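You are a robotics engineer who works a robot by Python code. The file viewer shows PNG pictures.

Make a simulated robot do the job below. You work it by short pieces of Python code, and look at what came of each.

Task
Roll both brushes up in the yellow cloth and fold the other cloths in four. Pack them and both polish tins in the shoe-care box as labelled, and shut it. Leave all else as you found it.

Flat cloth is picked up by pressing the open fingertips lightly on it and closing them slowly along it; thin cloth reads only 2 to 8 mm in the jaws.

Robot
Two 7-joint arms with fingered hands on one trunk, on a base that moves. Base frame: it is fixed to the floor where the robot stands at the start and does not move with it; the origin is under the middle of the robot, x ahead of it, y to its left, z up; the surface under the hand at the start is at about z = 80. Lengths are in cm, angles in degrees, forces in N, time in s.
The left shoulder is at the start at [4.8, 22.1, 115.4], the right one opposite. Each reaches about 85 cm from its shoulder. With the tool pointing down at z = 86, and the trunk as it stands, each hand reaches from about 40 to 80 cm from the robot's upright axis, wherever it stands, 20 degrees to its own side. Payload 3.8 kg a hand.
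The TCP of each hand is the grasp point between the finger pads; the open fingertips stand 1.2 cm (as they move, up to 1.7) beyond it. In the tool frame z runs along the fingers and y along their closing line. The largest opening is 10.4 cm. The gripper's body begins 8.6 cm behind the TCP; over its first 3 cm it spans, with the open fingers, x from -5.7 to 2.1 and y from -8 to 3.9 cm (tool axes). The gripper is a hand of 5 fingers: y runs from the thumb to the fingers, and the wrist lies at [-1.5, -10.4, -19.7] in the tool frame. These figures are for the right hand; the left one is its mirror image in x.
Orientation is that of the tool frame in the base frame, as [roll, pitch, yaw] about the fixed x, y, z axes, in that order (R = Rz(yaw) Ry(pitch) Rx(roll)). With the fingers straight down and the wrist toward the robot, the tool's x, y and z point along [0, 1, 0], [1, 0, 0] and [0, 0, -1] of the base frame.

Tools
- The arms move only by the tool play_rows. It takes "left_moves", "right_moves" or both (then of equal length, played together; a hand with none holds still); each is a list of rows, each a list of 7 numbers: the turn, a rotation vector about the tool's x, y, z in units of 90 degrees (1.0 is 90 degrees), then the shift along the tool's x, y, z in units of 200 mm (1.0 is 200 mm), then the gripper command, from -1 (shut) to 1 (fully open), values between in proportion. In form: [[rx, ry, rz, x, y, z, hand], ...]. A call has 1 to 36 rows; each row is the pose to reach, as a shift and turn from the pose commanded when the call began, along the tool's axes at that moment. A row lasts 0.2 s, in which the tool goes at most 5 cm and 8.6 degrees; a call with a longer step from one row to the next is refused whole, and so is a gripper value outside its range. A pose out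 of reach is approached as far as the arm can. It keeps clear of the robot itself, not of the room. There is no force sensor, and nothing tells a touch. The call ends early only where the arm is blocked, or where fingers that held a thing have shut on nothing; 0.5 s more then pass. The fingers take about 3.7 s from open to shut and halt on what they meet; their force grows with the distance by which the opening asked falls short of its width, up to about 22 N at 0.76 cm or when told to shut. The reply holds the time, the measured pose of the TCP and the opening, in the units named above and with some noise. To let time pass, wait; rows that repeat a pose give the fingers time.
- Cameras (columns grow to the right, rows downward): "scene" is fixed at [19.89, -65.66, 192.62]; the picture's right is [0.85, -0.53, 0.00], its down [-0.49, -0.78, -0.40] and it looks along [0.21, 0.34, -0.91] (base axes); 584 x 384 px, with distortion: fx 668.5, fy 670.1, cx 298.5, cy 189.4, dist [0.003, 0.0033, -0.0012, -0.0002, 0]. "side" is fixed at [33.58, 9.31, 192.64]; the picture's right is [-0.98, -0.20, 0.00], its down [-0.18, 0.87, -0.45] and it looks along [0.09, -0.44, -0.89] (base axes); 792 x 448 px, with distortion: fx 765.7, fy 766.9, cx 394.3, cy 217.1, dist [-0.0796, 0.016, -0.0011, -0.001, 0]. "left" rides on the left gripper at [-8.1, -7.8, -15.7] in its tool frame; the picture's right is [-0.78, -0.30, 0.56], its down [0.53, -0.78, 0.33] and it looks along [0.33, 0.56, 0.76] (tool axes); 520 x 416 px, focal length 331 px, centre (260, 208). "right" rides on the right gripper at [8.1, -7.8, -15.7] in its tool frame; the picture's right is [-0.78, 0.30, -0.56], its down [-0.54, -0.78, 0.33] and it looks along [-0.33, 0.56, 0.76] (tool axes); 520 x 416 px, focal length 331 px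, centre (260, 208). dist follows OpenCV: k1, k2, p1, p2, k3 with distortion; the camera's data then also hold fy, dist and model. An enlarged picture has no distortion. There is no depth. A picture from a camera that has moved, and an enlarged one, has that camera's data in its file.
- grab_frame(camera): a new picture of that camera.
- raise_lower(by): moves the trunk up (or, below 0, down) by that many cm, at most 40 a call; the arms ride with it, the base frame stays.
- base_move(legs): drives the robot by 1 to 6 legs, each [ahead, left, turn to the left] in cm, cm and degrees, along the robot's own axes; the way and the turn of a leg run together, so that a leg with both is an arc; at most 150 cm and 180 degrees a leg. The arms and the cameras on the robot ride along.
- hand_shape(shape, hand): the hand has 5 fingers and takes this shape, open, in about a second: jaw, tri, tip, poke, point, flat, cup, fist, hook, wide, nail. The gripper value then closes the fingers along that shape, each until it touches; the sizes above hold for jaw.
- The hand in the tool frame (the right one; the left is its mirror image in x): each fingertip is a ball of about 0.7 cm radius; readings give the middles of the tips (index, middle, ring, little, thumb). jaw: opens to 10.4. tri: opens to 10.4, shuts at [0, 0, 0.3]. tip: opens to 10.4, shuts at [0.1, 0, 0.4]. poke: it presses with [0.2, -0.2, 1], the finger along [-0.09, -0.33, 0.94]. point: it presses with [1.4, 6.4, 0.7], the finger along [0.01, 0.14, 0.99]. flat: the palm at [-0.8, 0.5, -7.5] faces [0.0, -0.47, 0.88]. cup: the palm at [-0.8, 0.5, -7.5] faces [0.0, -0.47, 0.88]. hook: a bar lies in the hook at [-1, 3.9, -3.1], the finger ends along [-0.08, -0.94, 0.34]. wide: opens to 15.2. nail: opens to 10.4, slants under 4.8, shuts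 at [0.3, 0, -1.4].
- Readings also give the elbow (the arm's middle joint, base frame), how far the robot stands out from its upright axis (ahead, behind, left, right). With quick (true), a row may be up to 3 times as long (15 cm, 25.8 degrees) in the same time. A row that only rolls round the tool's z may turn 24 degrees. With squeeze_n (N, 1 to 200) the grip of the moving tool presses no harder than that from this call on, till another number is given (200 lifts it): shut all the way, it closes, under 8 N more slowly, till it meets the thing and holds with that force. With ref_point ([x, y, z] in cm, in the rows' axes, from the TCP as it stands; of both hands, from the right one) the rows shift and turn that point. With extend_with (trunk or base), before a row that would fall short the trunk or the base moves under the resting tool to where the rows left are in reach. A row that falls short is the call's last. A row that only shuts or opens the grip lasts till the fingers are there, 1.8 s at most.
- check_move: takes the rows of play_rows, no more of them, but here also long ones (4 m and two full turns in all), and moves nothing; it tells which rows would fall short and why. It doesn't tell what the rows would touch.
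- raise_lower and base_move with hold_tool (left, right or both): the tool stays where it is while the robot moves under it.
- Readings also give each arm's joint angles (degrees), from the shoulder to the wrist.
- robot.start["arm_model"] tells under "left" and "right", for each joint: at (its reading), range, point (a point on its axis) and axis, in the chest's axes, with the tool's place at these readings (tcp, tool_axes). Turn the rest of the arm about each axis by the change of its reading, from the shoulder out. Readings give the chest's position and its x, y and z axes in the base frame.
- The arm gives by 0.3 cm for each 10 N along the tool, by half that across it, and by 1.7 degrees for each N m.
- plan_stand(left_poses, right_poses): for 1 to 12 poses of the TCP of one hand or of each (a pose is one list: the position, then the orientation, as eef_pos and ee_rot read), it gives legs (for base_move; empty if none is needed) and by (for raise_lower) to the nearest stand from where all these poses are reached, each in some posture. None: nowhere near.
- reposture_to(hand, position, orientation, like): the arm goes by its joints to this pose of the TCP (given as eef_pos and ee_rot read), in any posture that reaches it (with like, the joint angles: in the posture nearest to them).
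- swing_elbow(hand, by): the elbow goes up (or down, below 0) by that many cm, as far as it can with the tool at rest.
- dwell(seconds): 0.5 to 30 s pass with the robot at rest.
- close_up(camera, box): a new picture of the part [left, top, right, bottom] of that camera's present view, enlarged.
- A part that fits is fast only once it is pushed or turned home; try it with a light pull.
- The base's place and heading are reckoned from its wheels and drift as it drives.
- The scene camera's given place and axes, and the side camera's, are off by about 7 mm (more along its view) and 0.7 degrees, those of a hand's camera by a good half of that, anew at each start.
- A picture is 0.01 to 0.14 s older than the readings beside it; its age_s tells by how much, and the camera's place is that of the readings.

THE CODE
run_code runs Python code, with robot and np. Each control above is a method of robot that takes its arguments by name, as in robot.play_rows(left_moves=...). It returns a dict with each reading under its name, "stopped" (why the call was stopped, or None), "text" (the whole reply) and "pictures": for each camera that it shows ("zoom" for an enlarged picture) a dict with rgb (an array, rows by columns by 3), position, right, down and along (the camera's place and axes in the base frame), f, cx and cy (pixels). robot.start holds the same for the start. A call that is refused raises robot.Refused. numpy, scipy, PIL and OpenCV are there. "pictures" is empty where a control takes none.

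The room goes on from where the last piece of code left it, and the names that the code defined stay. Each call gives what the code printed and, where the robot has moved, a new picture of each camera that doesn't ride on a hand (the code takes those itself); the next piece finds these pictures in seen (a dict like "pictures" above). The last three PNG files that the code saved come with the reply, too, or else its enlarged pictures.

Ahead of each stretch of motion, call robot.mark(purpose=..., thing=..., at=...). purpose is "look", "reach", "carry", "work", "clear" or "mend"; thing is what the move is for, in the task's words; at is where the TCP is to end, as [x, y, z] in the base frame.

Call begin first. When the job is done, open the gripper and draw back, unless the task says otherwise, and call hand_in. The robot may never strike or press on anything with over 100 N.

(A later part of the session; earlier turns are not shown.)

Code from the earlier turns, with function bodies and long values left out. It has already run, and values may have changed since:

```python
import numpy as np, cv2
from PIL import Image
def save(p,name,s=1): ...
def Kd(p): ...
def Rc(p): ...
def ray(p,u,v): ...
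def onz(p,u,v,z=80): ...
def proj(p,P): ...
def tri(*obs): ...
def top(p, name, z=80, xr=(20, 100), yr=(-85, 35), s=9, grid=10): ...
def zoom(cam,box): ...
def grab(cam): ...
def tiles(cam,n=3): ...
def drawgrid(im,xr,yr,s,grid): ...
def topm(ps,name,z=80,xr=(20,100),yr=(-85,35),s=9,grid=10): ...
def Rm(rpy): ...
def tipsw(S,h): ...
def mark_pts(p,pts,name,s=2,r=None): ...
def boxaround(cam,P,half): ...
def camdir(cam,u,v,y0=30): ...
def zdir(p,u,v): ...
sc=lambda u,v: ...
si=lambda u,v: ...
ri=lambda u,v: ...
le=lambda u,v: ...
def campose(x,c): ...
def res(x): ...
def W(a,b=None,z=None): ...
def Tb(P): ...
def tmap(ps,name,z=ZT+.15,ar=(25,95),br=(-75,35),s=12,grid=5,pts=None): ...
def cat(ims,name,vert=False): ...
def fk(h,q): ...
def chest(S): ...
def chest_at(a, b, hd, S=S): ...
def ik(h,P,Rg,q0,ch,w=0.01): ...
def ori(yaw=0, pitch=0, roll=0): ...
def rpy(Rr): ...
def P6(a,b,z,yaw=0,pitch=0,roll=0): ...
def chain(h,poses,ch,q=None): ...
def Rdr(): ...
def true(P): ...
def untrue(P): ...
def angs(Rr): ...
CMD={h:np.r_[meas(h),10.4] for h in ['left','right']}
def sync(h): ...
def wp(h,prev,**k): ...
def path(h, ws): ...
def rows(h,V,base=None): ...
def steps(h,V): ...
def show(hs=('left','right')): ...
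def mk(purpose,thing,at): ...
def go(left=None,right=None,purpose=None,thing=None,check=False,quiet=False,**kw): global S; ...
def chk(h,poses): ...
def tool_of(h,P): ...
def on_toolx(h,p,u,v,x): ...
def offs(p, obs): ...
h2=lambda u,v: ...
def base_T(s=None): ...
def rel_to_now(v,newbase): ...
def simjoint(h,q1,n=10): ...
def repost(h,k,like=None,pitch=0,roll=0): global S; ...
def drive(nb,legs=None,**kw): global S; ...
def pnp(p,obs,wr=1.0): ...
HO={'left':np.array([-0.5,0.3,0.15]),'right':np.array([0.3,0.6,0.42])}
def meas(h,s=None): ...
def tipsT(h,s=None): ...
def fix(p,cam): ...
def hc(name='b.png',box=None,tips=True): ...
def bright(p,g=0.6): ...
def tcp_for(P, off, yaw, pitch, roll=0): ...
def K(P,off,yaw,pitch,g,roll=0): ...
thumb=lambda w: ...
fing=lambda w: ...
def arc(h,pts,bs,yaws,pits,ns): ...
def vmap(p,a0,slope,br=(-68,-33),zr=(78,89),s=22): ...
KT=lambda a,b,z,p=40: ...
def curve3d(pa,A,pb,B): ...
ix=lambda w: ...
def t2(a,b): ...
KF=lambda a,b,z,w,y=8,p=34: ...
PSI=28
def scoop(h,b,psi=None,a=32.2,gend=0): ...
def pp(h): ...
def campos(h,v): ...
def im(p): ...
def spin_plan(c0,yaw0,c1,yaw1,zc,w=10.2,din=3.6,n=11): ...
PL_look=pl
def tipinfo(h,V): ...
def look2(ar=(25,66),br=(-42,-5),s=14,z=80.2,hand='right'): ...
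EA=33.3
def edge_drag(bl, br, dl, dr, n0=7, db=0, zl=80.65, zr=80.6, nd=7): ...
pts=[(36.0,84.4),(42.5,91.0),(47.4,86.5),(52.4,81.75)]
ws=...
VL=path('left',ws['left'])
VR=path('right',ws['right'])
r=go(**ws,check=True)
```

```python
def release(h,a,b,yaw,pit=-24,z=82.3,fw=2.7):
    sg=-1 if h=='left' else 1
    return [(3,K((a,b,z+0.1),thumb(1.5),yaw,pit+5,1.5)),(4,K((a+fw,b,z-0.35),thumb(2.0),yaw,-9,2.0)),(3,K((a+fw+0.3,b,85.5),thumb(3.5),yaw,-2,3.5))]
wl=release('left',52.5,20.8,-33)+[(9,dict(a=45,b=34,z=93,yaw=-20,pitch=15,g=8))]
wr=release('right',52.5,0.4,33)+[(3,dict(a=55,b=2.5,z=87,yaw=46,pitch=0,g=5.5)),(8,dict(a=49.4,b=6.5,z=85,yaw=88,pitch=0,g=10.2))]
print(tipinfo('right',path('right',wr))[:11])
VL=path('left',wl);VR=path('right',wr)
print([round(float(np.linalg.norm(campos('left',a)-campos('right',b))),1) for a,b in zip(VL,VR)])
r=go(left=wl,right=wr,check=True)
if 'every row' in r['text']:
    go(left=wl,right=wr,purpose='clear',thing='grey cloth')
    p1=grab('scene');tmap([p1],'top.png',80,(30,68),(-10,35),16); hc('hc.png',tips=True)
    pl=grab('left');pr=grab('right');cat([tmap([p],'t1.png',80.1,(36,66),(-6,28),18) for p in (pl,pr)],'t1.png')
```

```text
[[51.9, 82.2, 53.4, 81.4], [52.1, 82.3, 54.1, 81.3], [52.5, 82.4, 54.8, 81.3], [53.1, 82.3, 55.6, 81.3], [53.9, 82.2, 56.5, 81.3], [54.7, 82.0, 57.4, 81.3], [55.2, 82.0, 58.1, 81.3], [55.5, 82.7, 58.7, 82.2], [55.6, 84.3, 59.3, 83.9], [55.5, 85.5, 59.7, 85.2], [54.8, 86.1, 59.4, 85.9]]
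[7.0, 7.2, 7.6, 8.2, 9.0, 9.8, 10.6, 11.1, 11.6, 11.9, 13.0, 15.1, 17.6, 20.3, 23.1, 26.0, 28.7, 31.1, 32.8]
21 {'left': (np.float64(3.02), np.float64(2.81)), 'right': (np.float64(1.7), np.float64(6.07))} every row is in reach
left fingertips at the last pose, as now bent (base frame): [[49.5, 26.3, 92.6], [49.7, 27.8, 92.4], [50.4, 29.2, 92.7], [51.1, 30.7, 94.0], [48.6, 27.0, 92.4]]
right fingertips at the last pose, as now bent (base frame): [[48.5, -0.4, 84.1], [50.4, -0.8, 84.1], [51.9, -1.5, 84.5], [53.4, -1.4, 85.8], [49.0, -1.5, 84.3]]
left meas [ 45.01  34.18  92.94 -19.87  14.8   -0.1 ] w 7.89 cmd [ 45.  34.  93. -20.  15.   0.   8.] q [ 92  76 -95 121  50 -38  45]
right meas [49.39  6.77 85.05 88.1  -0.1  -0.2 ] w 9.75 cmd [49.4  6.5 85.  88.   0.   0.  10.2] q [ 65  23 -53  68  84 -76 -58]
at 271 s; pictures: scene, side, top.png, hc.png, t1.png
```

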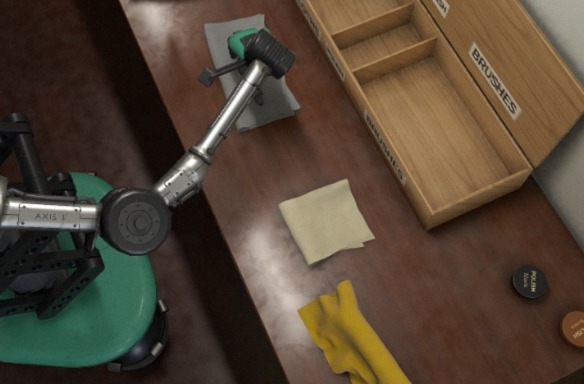

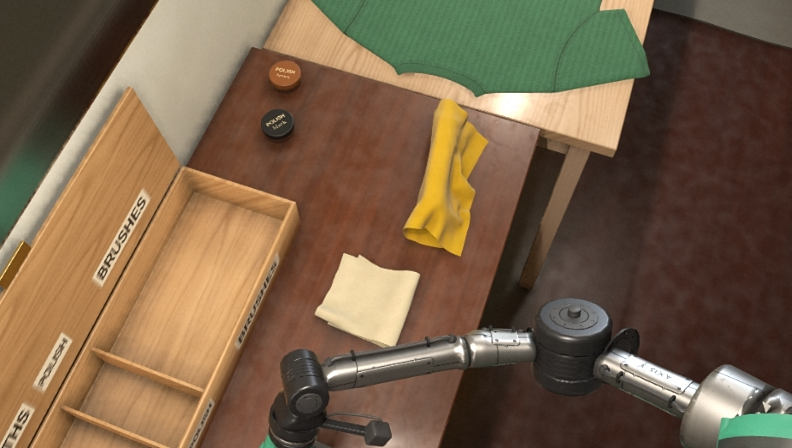

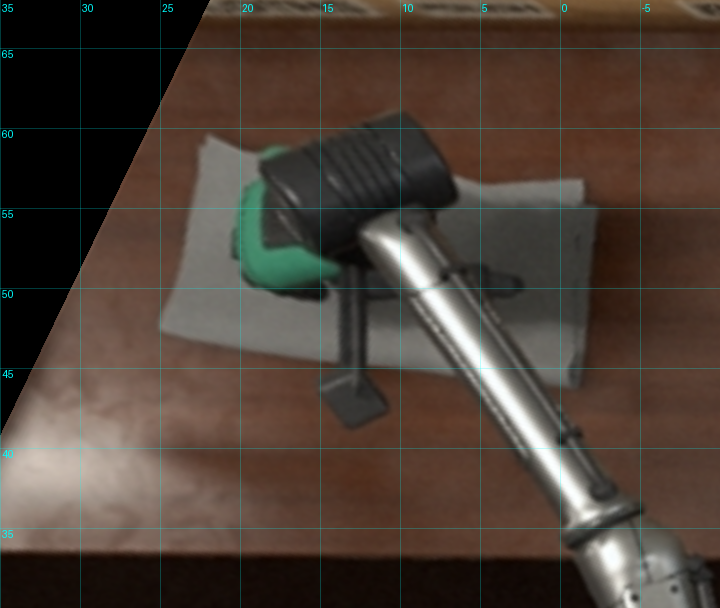

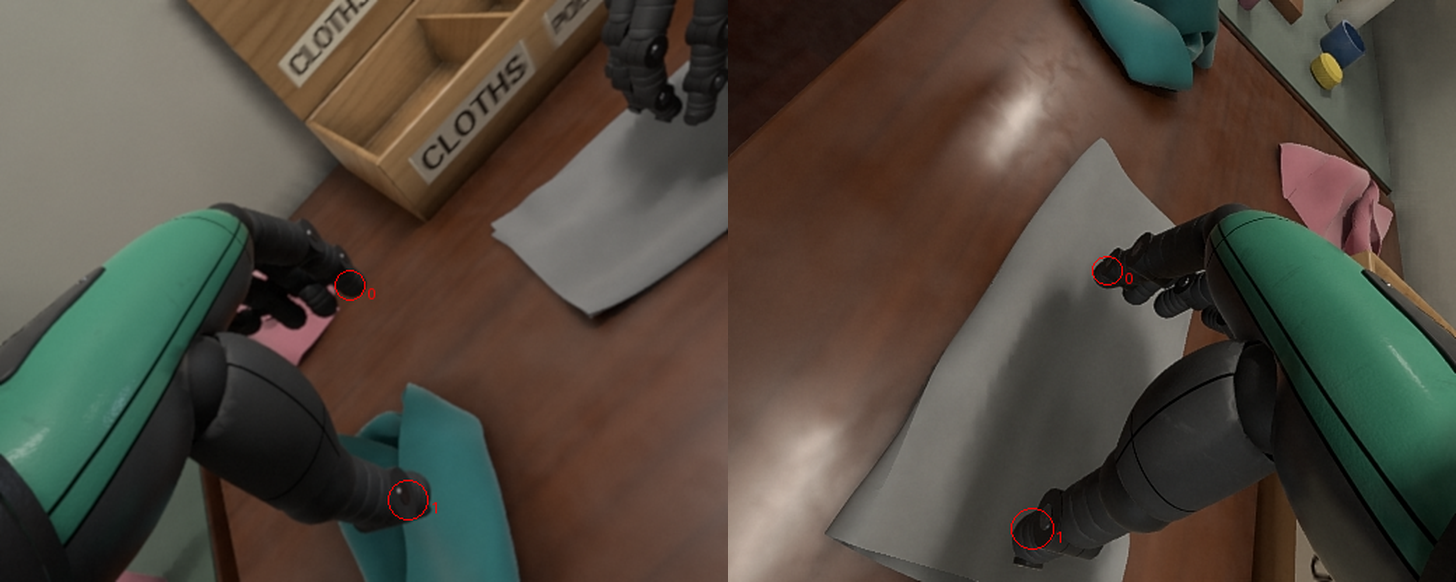

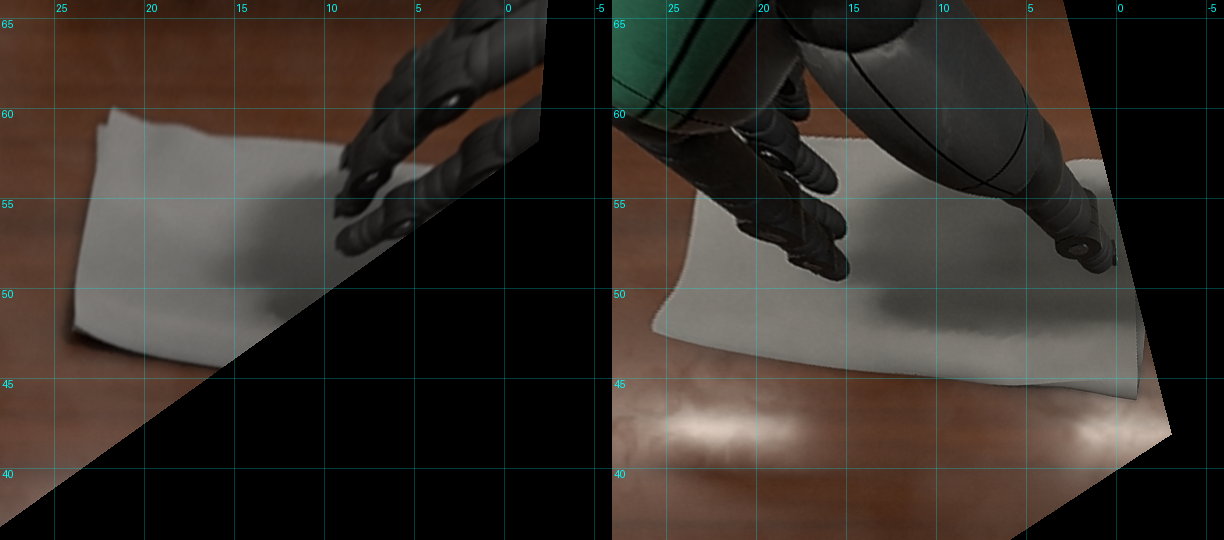

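```python
def spin(h,E,y0,T1,y1=0,din=3.7,z0=80.93,z1=81.0,n=14,pit=-0.2):
    u=lambda y:np.array([np.cos(np.radians(y)),np.sin(np.radians(y))])
    c0=np.array(E)+u(y0)*(din+5.88); c1=np.array(T1)+u(y1)*5.88
    return [(4,dict(a=c0[0],b=c0[1],z=81.7,yaw=y0,pitch=pit,g=10.2)),(2,dict(z=z0)),(n,dict(a=c1[0],b=c1[1],z=z1,yaw=y1))]
wr=spin('right',(50,-1.5),82.2,(34.3,-8))
r=go(right=wr,check=True)
if 'every row' in r['text']:
    go(right=wr,purpose='work',thing='grey cloth'); _=look2(br=(-22,15))
```

```text
20 {'right': (np.float64(1.87), np.float64(7.89))} every row is in reach
right fingertips at the last pose, as now bent (base frame): [[43.8, -14.3, 80.2], [43.9, -16.0, 80.2], [43.7, -17.7, 80.6], [43.0, -19.1, 82.3], [32.5, -13.5, 80.5]]
right meas [40.21 -7.83 81.15  0.1   0.3   0.1 ] w 9.69 cmd [40.18 -8.   81.    0.   -0.2   0.   10.2 ] q [ 33  56 -45 121  27 -70  54]
at 276 s; pictures: scene, side, top2.png, right.png
```

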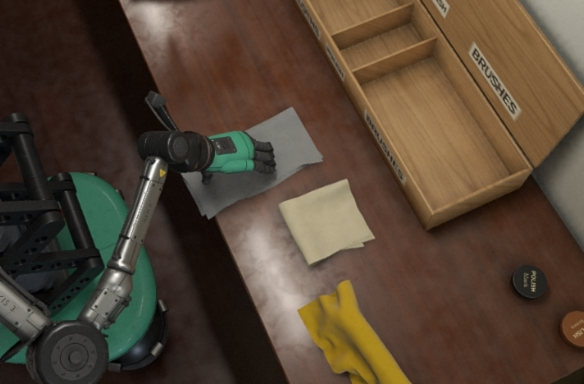

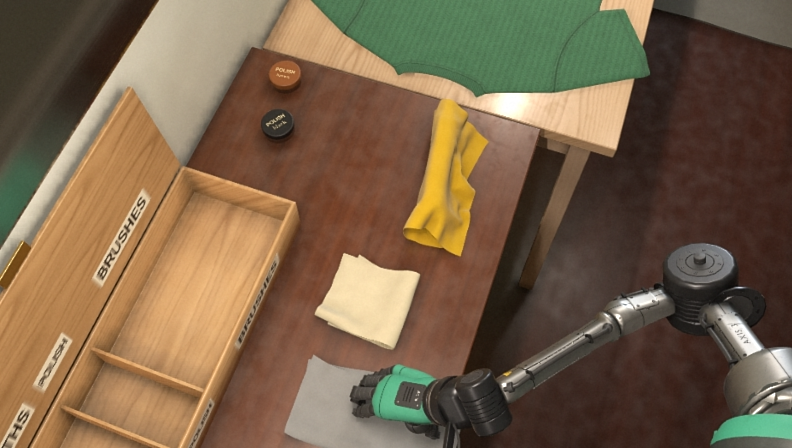

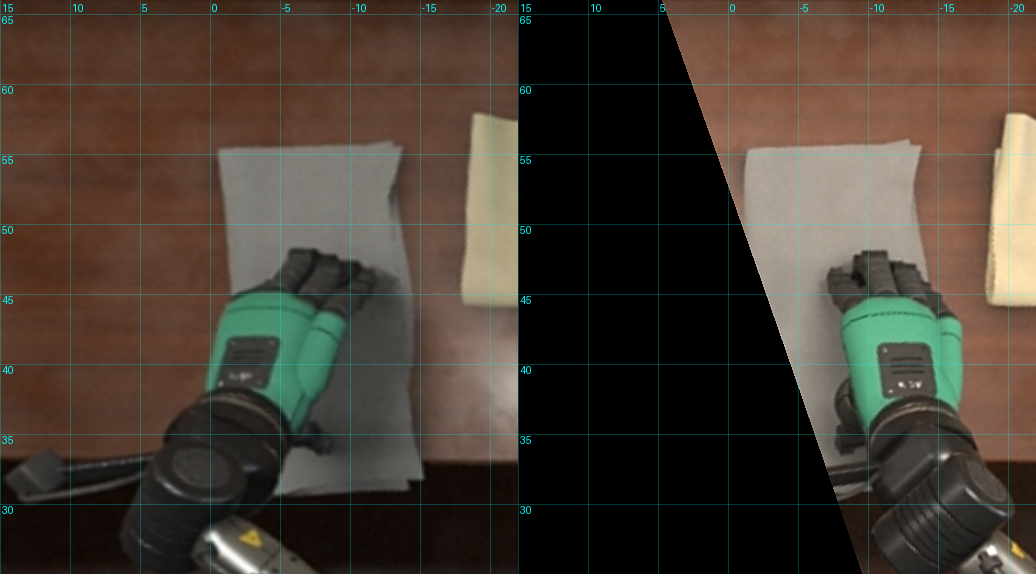

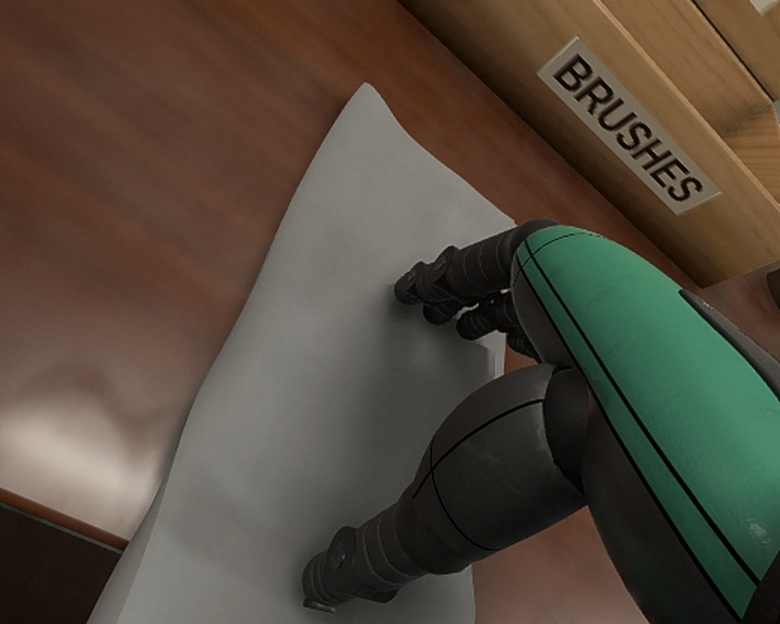

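```python
def to_scoop(h,b,a=32.35,psi=6):
    sg=-1 if h=='left' else 1
    c=CMD[h]; F=c[:3]+Tb(ori(*c[3:6])@np.array(fing(c[6])))
    return [(2,K((F[0]-0.8,F[1],82.9),fing(10.2),c[3],0,10.2)),(4,K((37.6,b+sg*0.3,83.5),fing(9.6),psi/2,17,9.6)),(4,K((a-4.2,b,74.9),thumb(8.9),psi,40,8.9))]+scoop(h,b,psi=psi,a=a)[1:]
wr=to_scoop('right',-8.1)
print(tipinfo('right',path('right',wr))[:11])
r=go(right=wr,check=True)
if 'every row' in r['text']:
    go(right=wr,purpose='reach',thing='grey cloth',squeeze_n=15); _=look2(br=(-22,15)); print(pp('right'))
```

```text
[[34.0, 81.9, 45.7, 81.8], [33.5, 83.0, 45.2, 82.9], [32.1, 82.7, 43.7, 83.0], [29.8, 82.1, 41.3, 83.2], [27.8, 81.2, 38.9, 83.4], [27.0, 80.4, 37.6, 83.5], [27.2, 79.0, 37.2, 83.2], [27.5, 77.2, 36.8, 82.6], [27.9, 75.5, 36.4, 81.9], [28.2, 74.9, 36.1, 81.5], [28.8, 75.0, 36.7, 81.5]]
31 {'right': (np.float64(2.4), np.float64(7.66))} every row is in reach
right fingertips at the last pose, as now bent (base frame): [[35.6, -12.9, 84.7], [35.7, -14.6, 84.6], [35.5, -16.3, 85.0], [34.0, -17.6, 86.0], [26.6, -13.3, 77.2]]
right meas [32.91 -7.89 81.61  6.07 39.9  -0.26] w 0.0 cmd [32.87 -8.05 81.53  6.   40.    0.    0.  ] q [ -2  72 -48 134 -56 -54 107]
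[33.13 -7.86 81.34]
at 283 s; pictures: scene, side, top2.png, right.png
```

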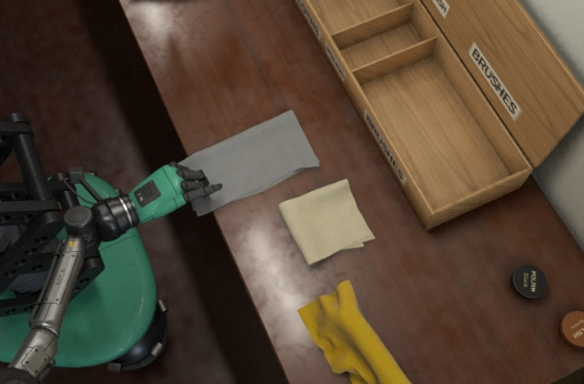

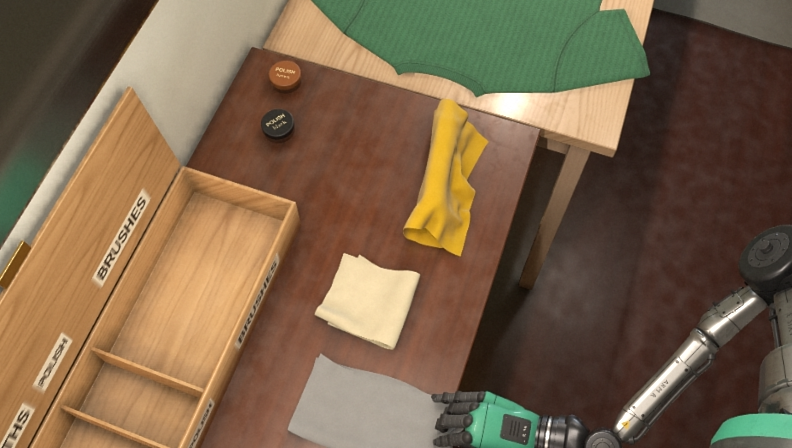

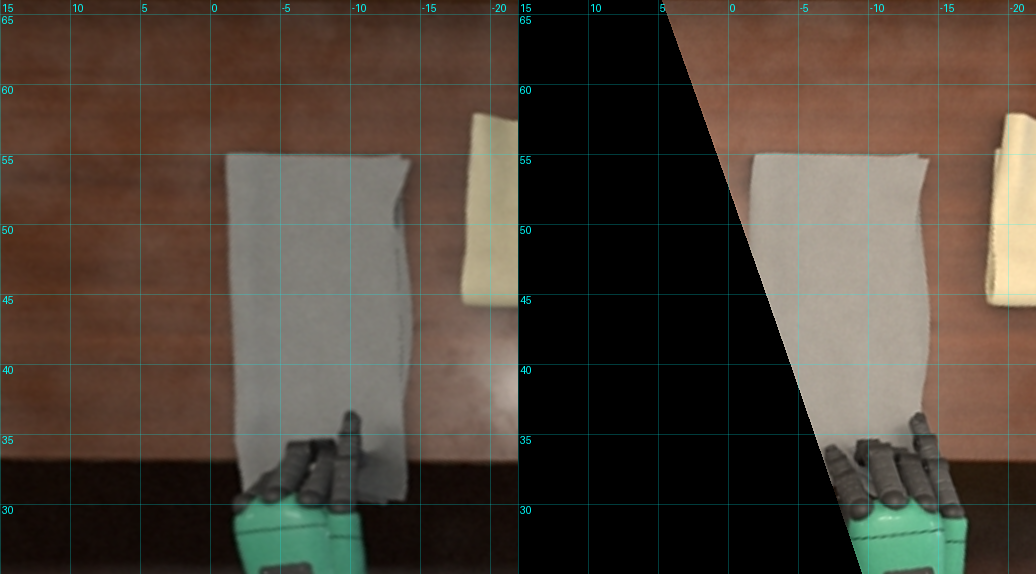

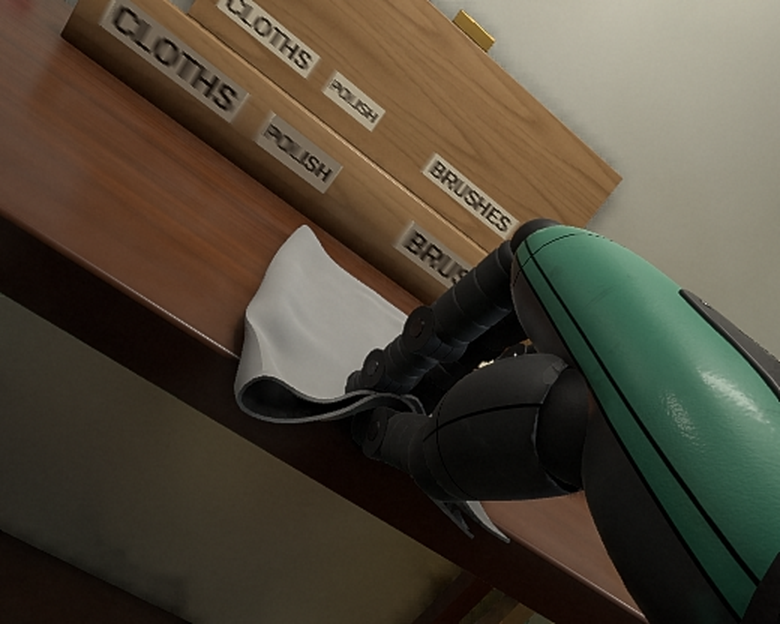

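```python
v=meas('right'); print((ori(*v[3:6]).T@np.array([W(t-v[:3]) for t in tipsT('right')]).T).T.round(1))
pts=[(36.0,84.5),(42.3,90.2),(46.6,86.3),(50.3,82.6)]
wr=arc('right',pts,[-7.95,-7.8,-7.65,-7.55],[5,2,-4,-8],[26,-2,-20,-32],[3,5,4,4])
r=go(right=wr,check=True)
if 'every row' in r['text']:
    go(right=wr,purpose='work',thing='grey cloth'); _=look2(br=(-22,15)); print(tipsT('right').round(1))
```

```text
[[ 1.   0.6  0.5]
 [-1.1  0.2  0.4]
 [-2.8 -0.1  0.1]
 [-4.2  4.  -1.2]
 [ 0.2 -0.7  0.4]]
16 {'right': (np.float64(2.0), np.float64(5.91))} every row is in reach
right fingertips at the last pose, as now bent (base frame): [[48.9, -14.2, 81.9], [48.2, -16.1, 82.1], [47.7, -17.7, 82.6], [51.3, -20.2, 81.4], [47.8, -14.7, 82.6]]
right meas [ 50.56  -7.39  82.92  -7.94 -32.1    0.12] w 0.0 cmd [ 50.48  -7.58  82.9   -8.   -32.     0.     0.  ] q [ 65  26 -49  64  50 -93  32]
[[ 50.7  -6.5  82.3]
 [ 50.3  -8.4  82.5]
 [ 50.1 -10.1  82.9]
 [ 54.  -12.2  81.9]
 [ 49.7  -7.3  82.9]]
at 287 s; pictures: scene, side, top2.png, right.png
```

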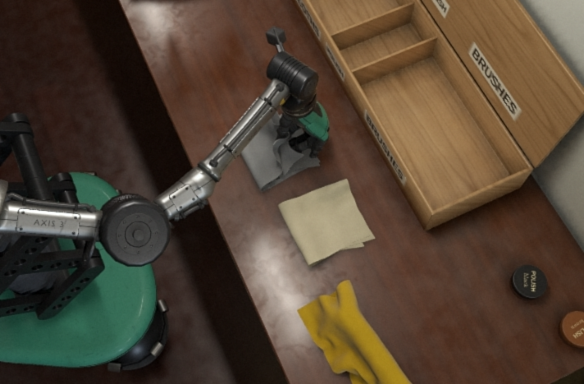

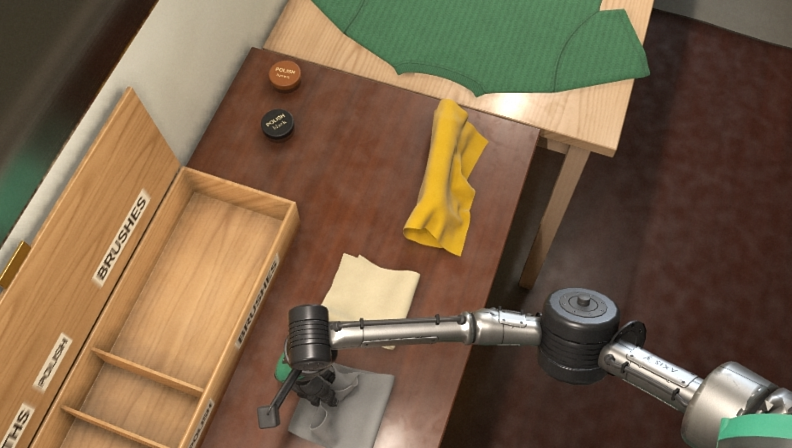

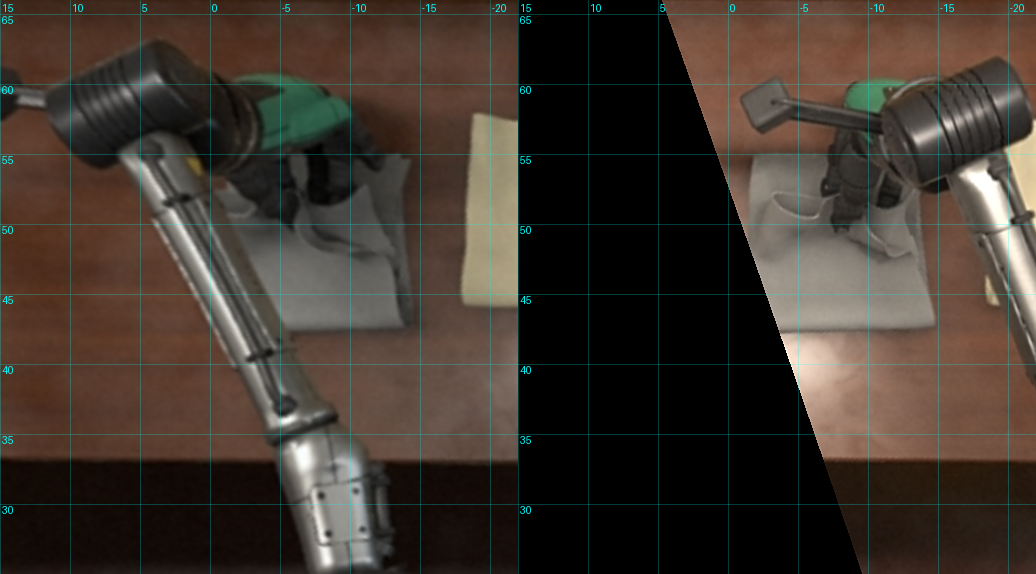

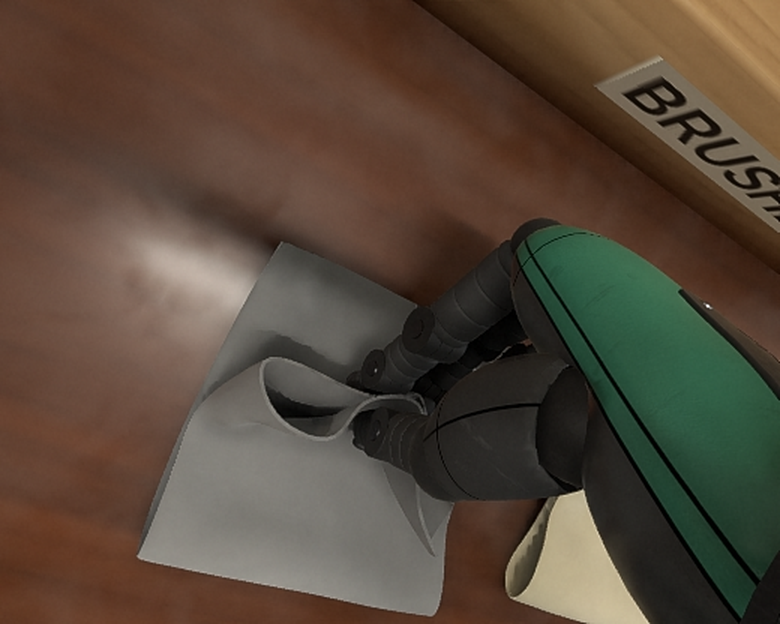

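```python
wr=arc('right',[(51.4,82.35)],[-7.6],[20],[-30],[5])
r=go(right=wr,check=True)
if 'every row' in r['text']:
    go(right=wr,purpose='work',thing='grey cloth'); _=look2(ar=(38,62),br=(-20,3),s=22); print(tipsT('right').round(1))
```

```text
5 {'right': (np.float64(0.27), np.float64(6.96))} every row is in reach
right fingertips at the last pose, as now bent (base frame): [[49.5, -14.2, 81.7], [49.8, -16.3, 81.9], [50.1, -17.8, 82.4], [54.5, -18.5, 81.3], [48.8, -15.3, 82.3]]
right meas [ 51.52  -7.33  82.73  20.36 -30.2    0.12] w 0.0 cmd [ 51.56  -7.54  82.65  20.   -30.     0.     0.  ] q [ 68  24 -51  60  53 -89   4]
[[51.2 -6.5 82.1]
 [51.8 -8.3 82.3]
 [52.4 -9.9 82.7]
 [56.9 -9.9 81.7]
 [50.7 -7.6 82.7]]
at 289 s; pictures: scene, side, top2.png, right.png
```

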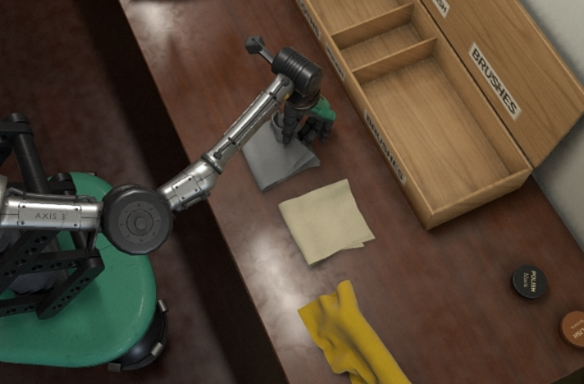

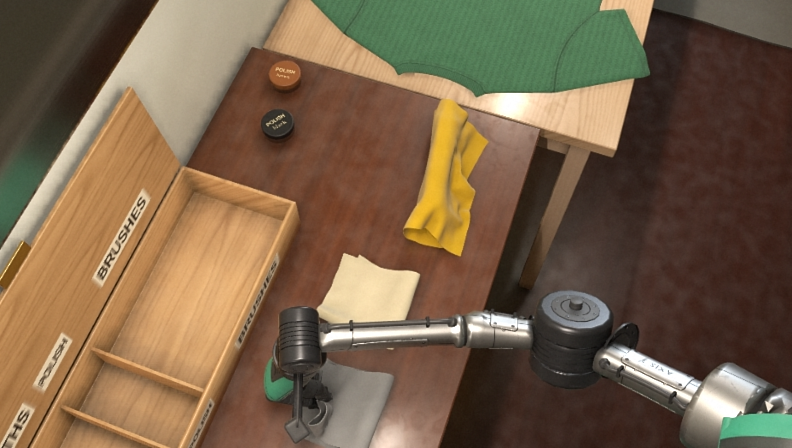

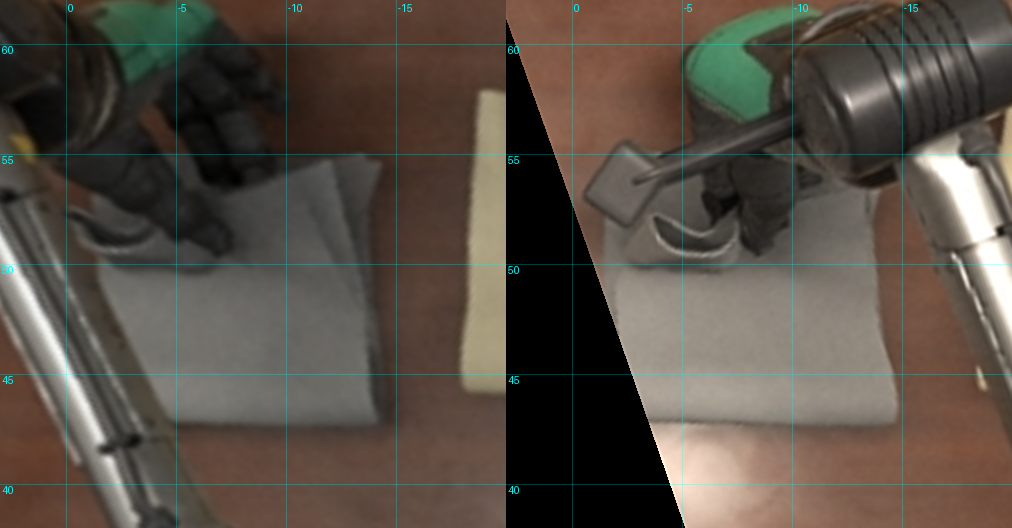

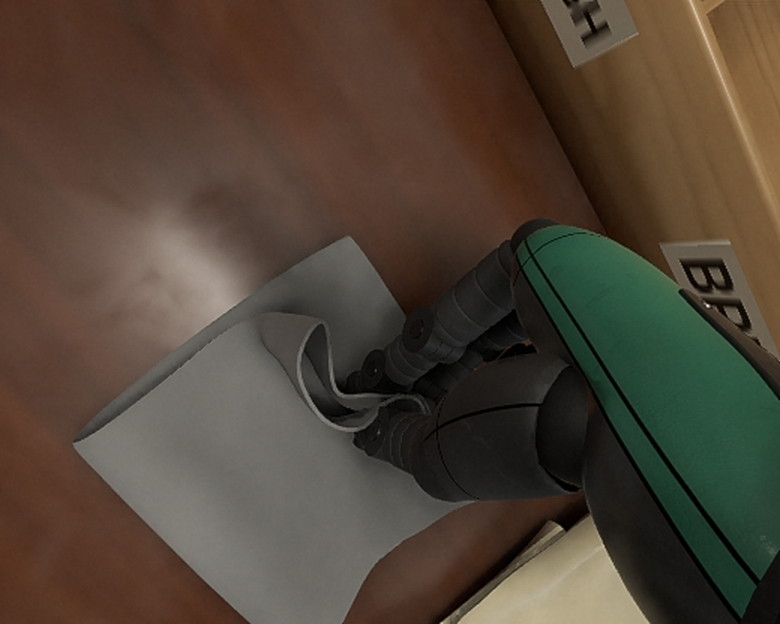

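```python
wr=[(4,K((51.4,-7.3,82.85),thumb(1.5),5,-24,1.5)),(4,K((54.0,-6.3,82.5),thumb(2.1),0,-11,2.1)),(3,K((54.4,-6.2,86.5),thumb(3.5),5,-2,3.5)),(8,dict(a=42,b=3,z=93,yaw=35,pitch=20,g=8))]
print(tipinfo('right',path('right',wr))[:11])
r=go(right=wr,check=True)
if 'every row' in r['text']:
    go(right=wr,purpose='clear',thing='grey cloth'); _=look2(ar=(38,62),br=(-35,3),s=16)
    zs=zoom('scene',[220,90,400,280]);save(zs,'zs.png',1.3)
```

```text
[[50.9, 82.8, 52.3, 81.8], [50.9, 82.8, 52.8, 81.7], [51.1, 82.9, 53.4, 81.6], [51.4, 82.8, 54.1, 81.5], [51.9, 82.8, 54.8, 81.5], [52.7, 82.7, 55.8, 81.6], [53.5, 82.6, 56.7, 81.6], [54.0, 82.5, 57.5, 81.7], [54.3, 83.3, 58.2, 82.6], [54.5, 85.0, 58.9, 84.5], [54.4, 86.5, 59.4, 86.2]]
19 {'right': (np.float64(3.07), np.float64(5.5))} every row is in reach
right fingertips at the last pose, as now bent (base frame): [[41.4, -2.4, 92.3], [42.2, -4.3, 92.3], [42.6, -5.9, 92.6], [46.5, -5.7, 95.2], [40.9, -3.7, 92.0]]
right meas [41.96  3.22 93.07 35.37 20.   -0.21] w 7.8 cmd [42.  3. 93. 35. 20.  0.  8.] q [ 42  56 -44 127  42 -50  27]
at 293 s; pictures: scene, side, top2.png, right.png, zs.png
```

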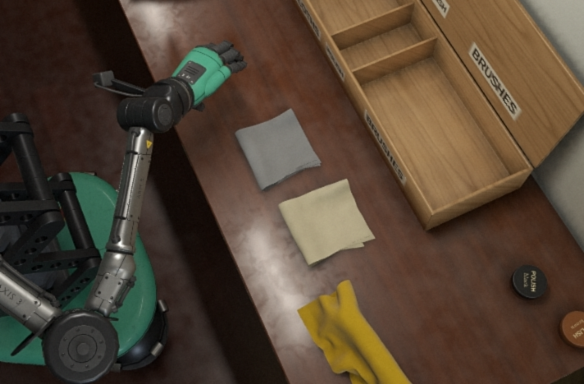

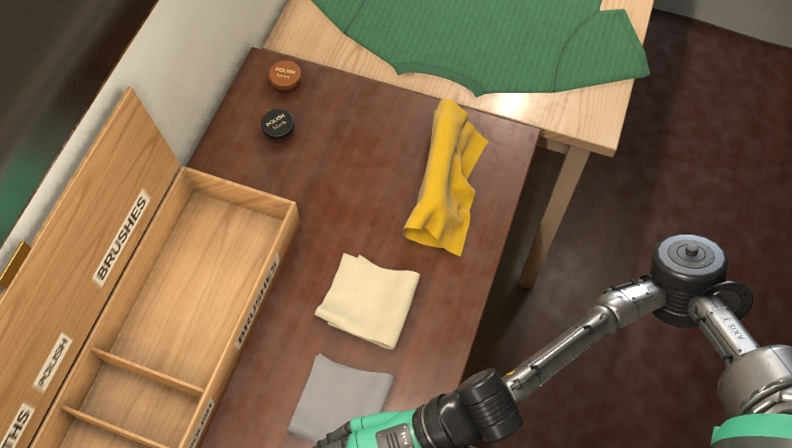

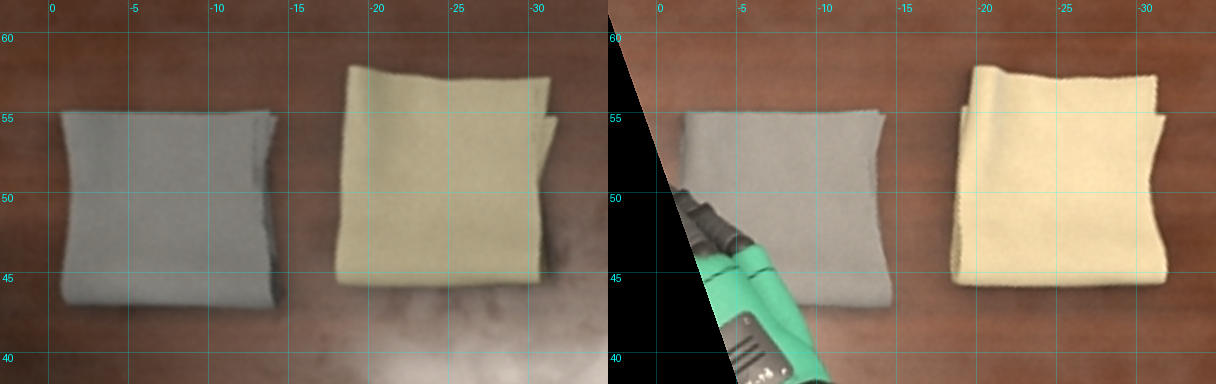

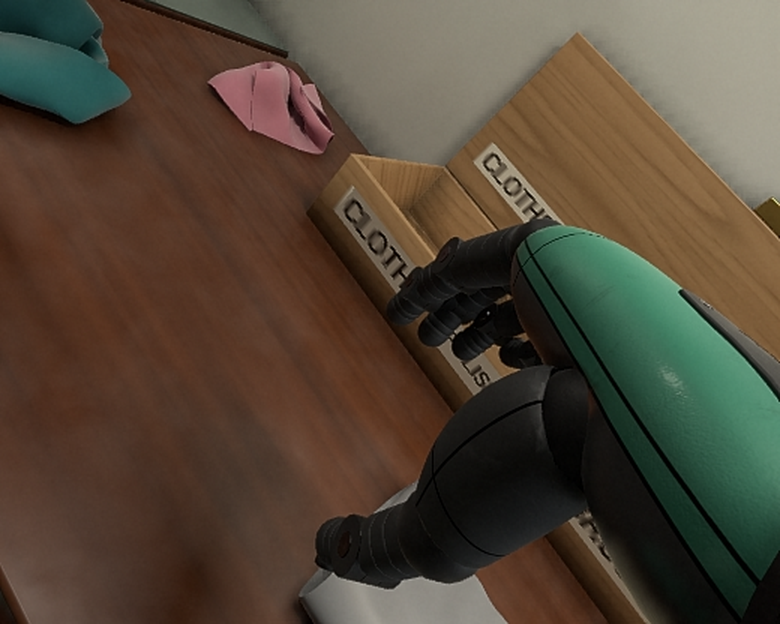

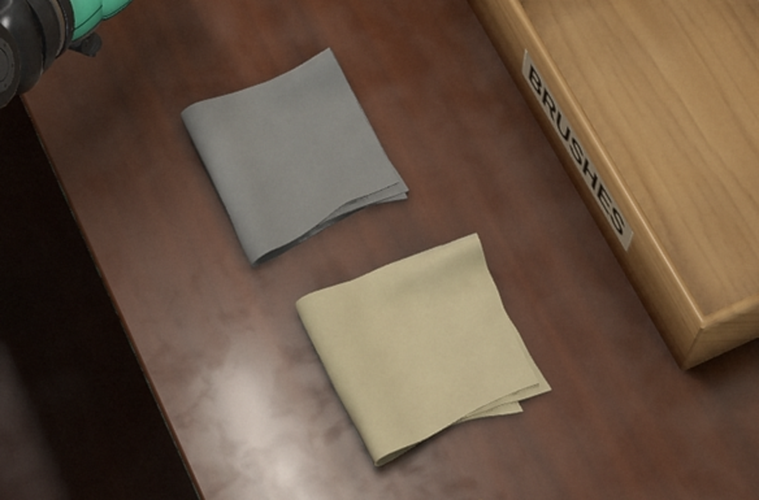

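```python
TV=[PL_look,grab('left'),grab('right')]
wl=[(7,dict(a=41,b=45,z=95,yaw=5,pitch=-2,g=8))]
r=go(left=wl,check=True)
if 'every row' in r['text']:
    go(left=wl,purpose='look',thing='teal cloth')
    pl=grab('left');TV.append(pl);save(pl,'left.png',2)
    tmap([pl],'top.png',81,(30,60),(27,53),28)
```

```text
7 {'left': (np.float64(2.11), np.float64(5.38))} every row is in reach
left fingertips at the last pose, as now bent (base frame): [[51.3, 37.5, 94.3], [51.2, 39.3, 94.3], [51.5, 40.8, 94.6], [51.7, 42.3, 96.1], [41.8, 38.4, 94.7]]
left meas [41.01 45.18 94.97  4.8  -1.9   0.  ] w 7.89 cmd [41. 45. 95.  5. -2.  0.  8.] q [ 99  83 -92 120  64 -64  48]
at 295 s; pictures: scene, side, left.png, top.png
```

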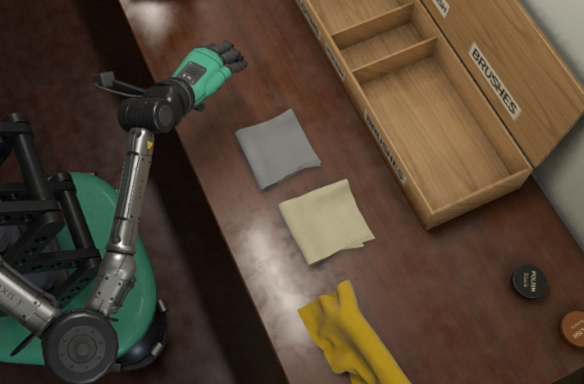

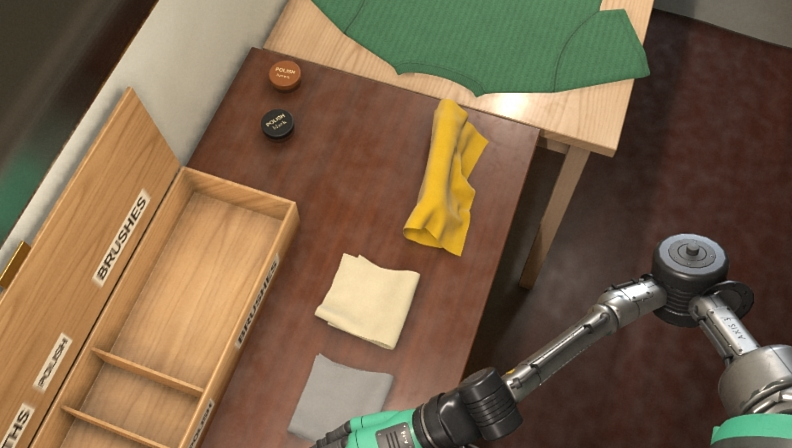

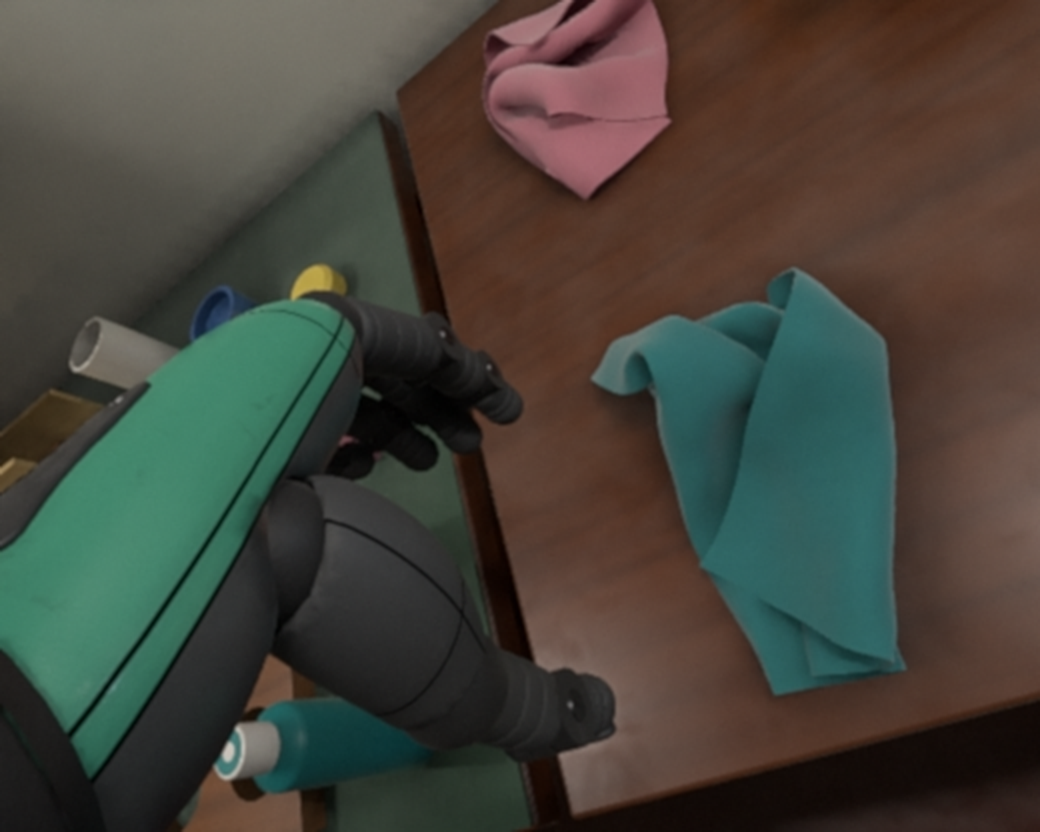

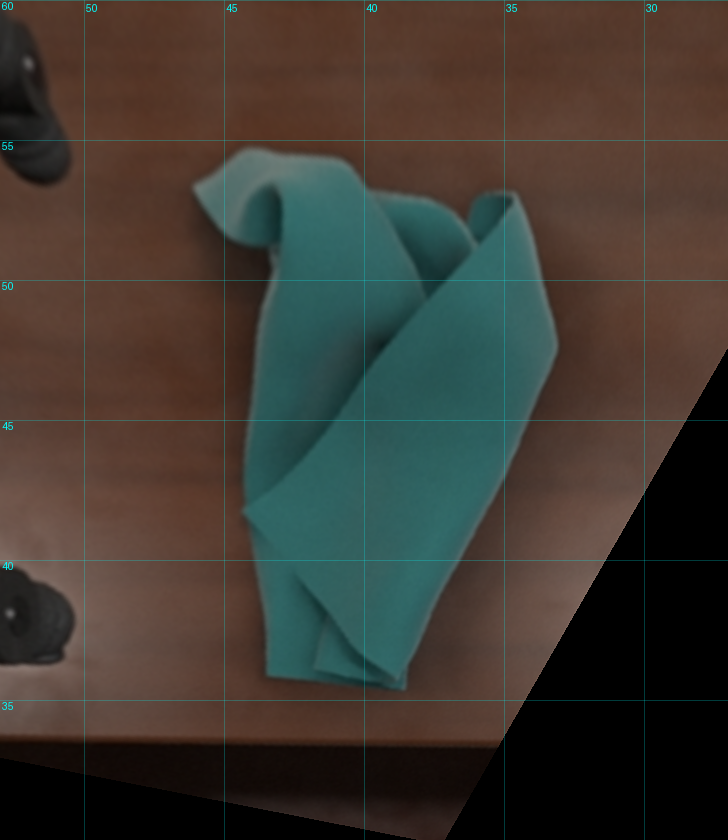

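```python
z1=zoom('left',[285,120,465,264]);z2=zoom('left',[320,250,470,370]);z3=zoom('right',[0,0,120,96])
def enh(p,name,s=2,g=1.0):
    im=np.asarray(p['rgb']).astype(float); lo,hi=np.percentile(im,1),np.percentile(im,99.7)
    im=np.clip((im-lo)/(hi-lo),0,1)**g*255
    I=Image.fromarray(im.astype(np.uint8)).resize((int(im.shape[1]*s),int(im.shape[0]*s)),Image.LANCZOS)
    if name: I.save(name)
    return I
enh(z1,'z1.png');enh(z2,'z2.png');enh(z3,'z3.png')
```

```text
at 295 s; pictures: z1.png, z2.png, z3.png
```

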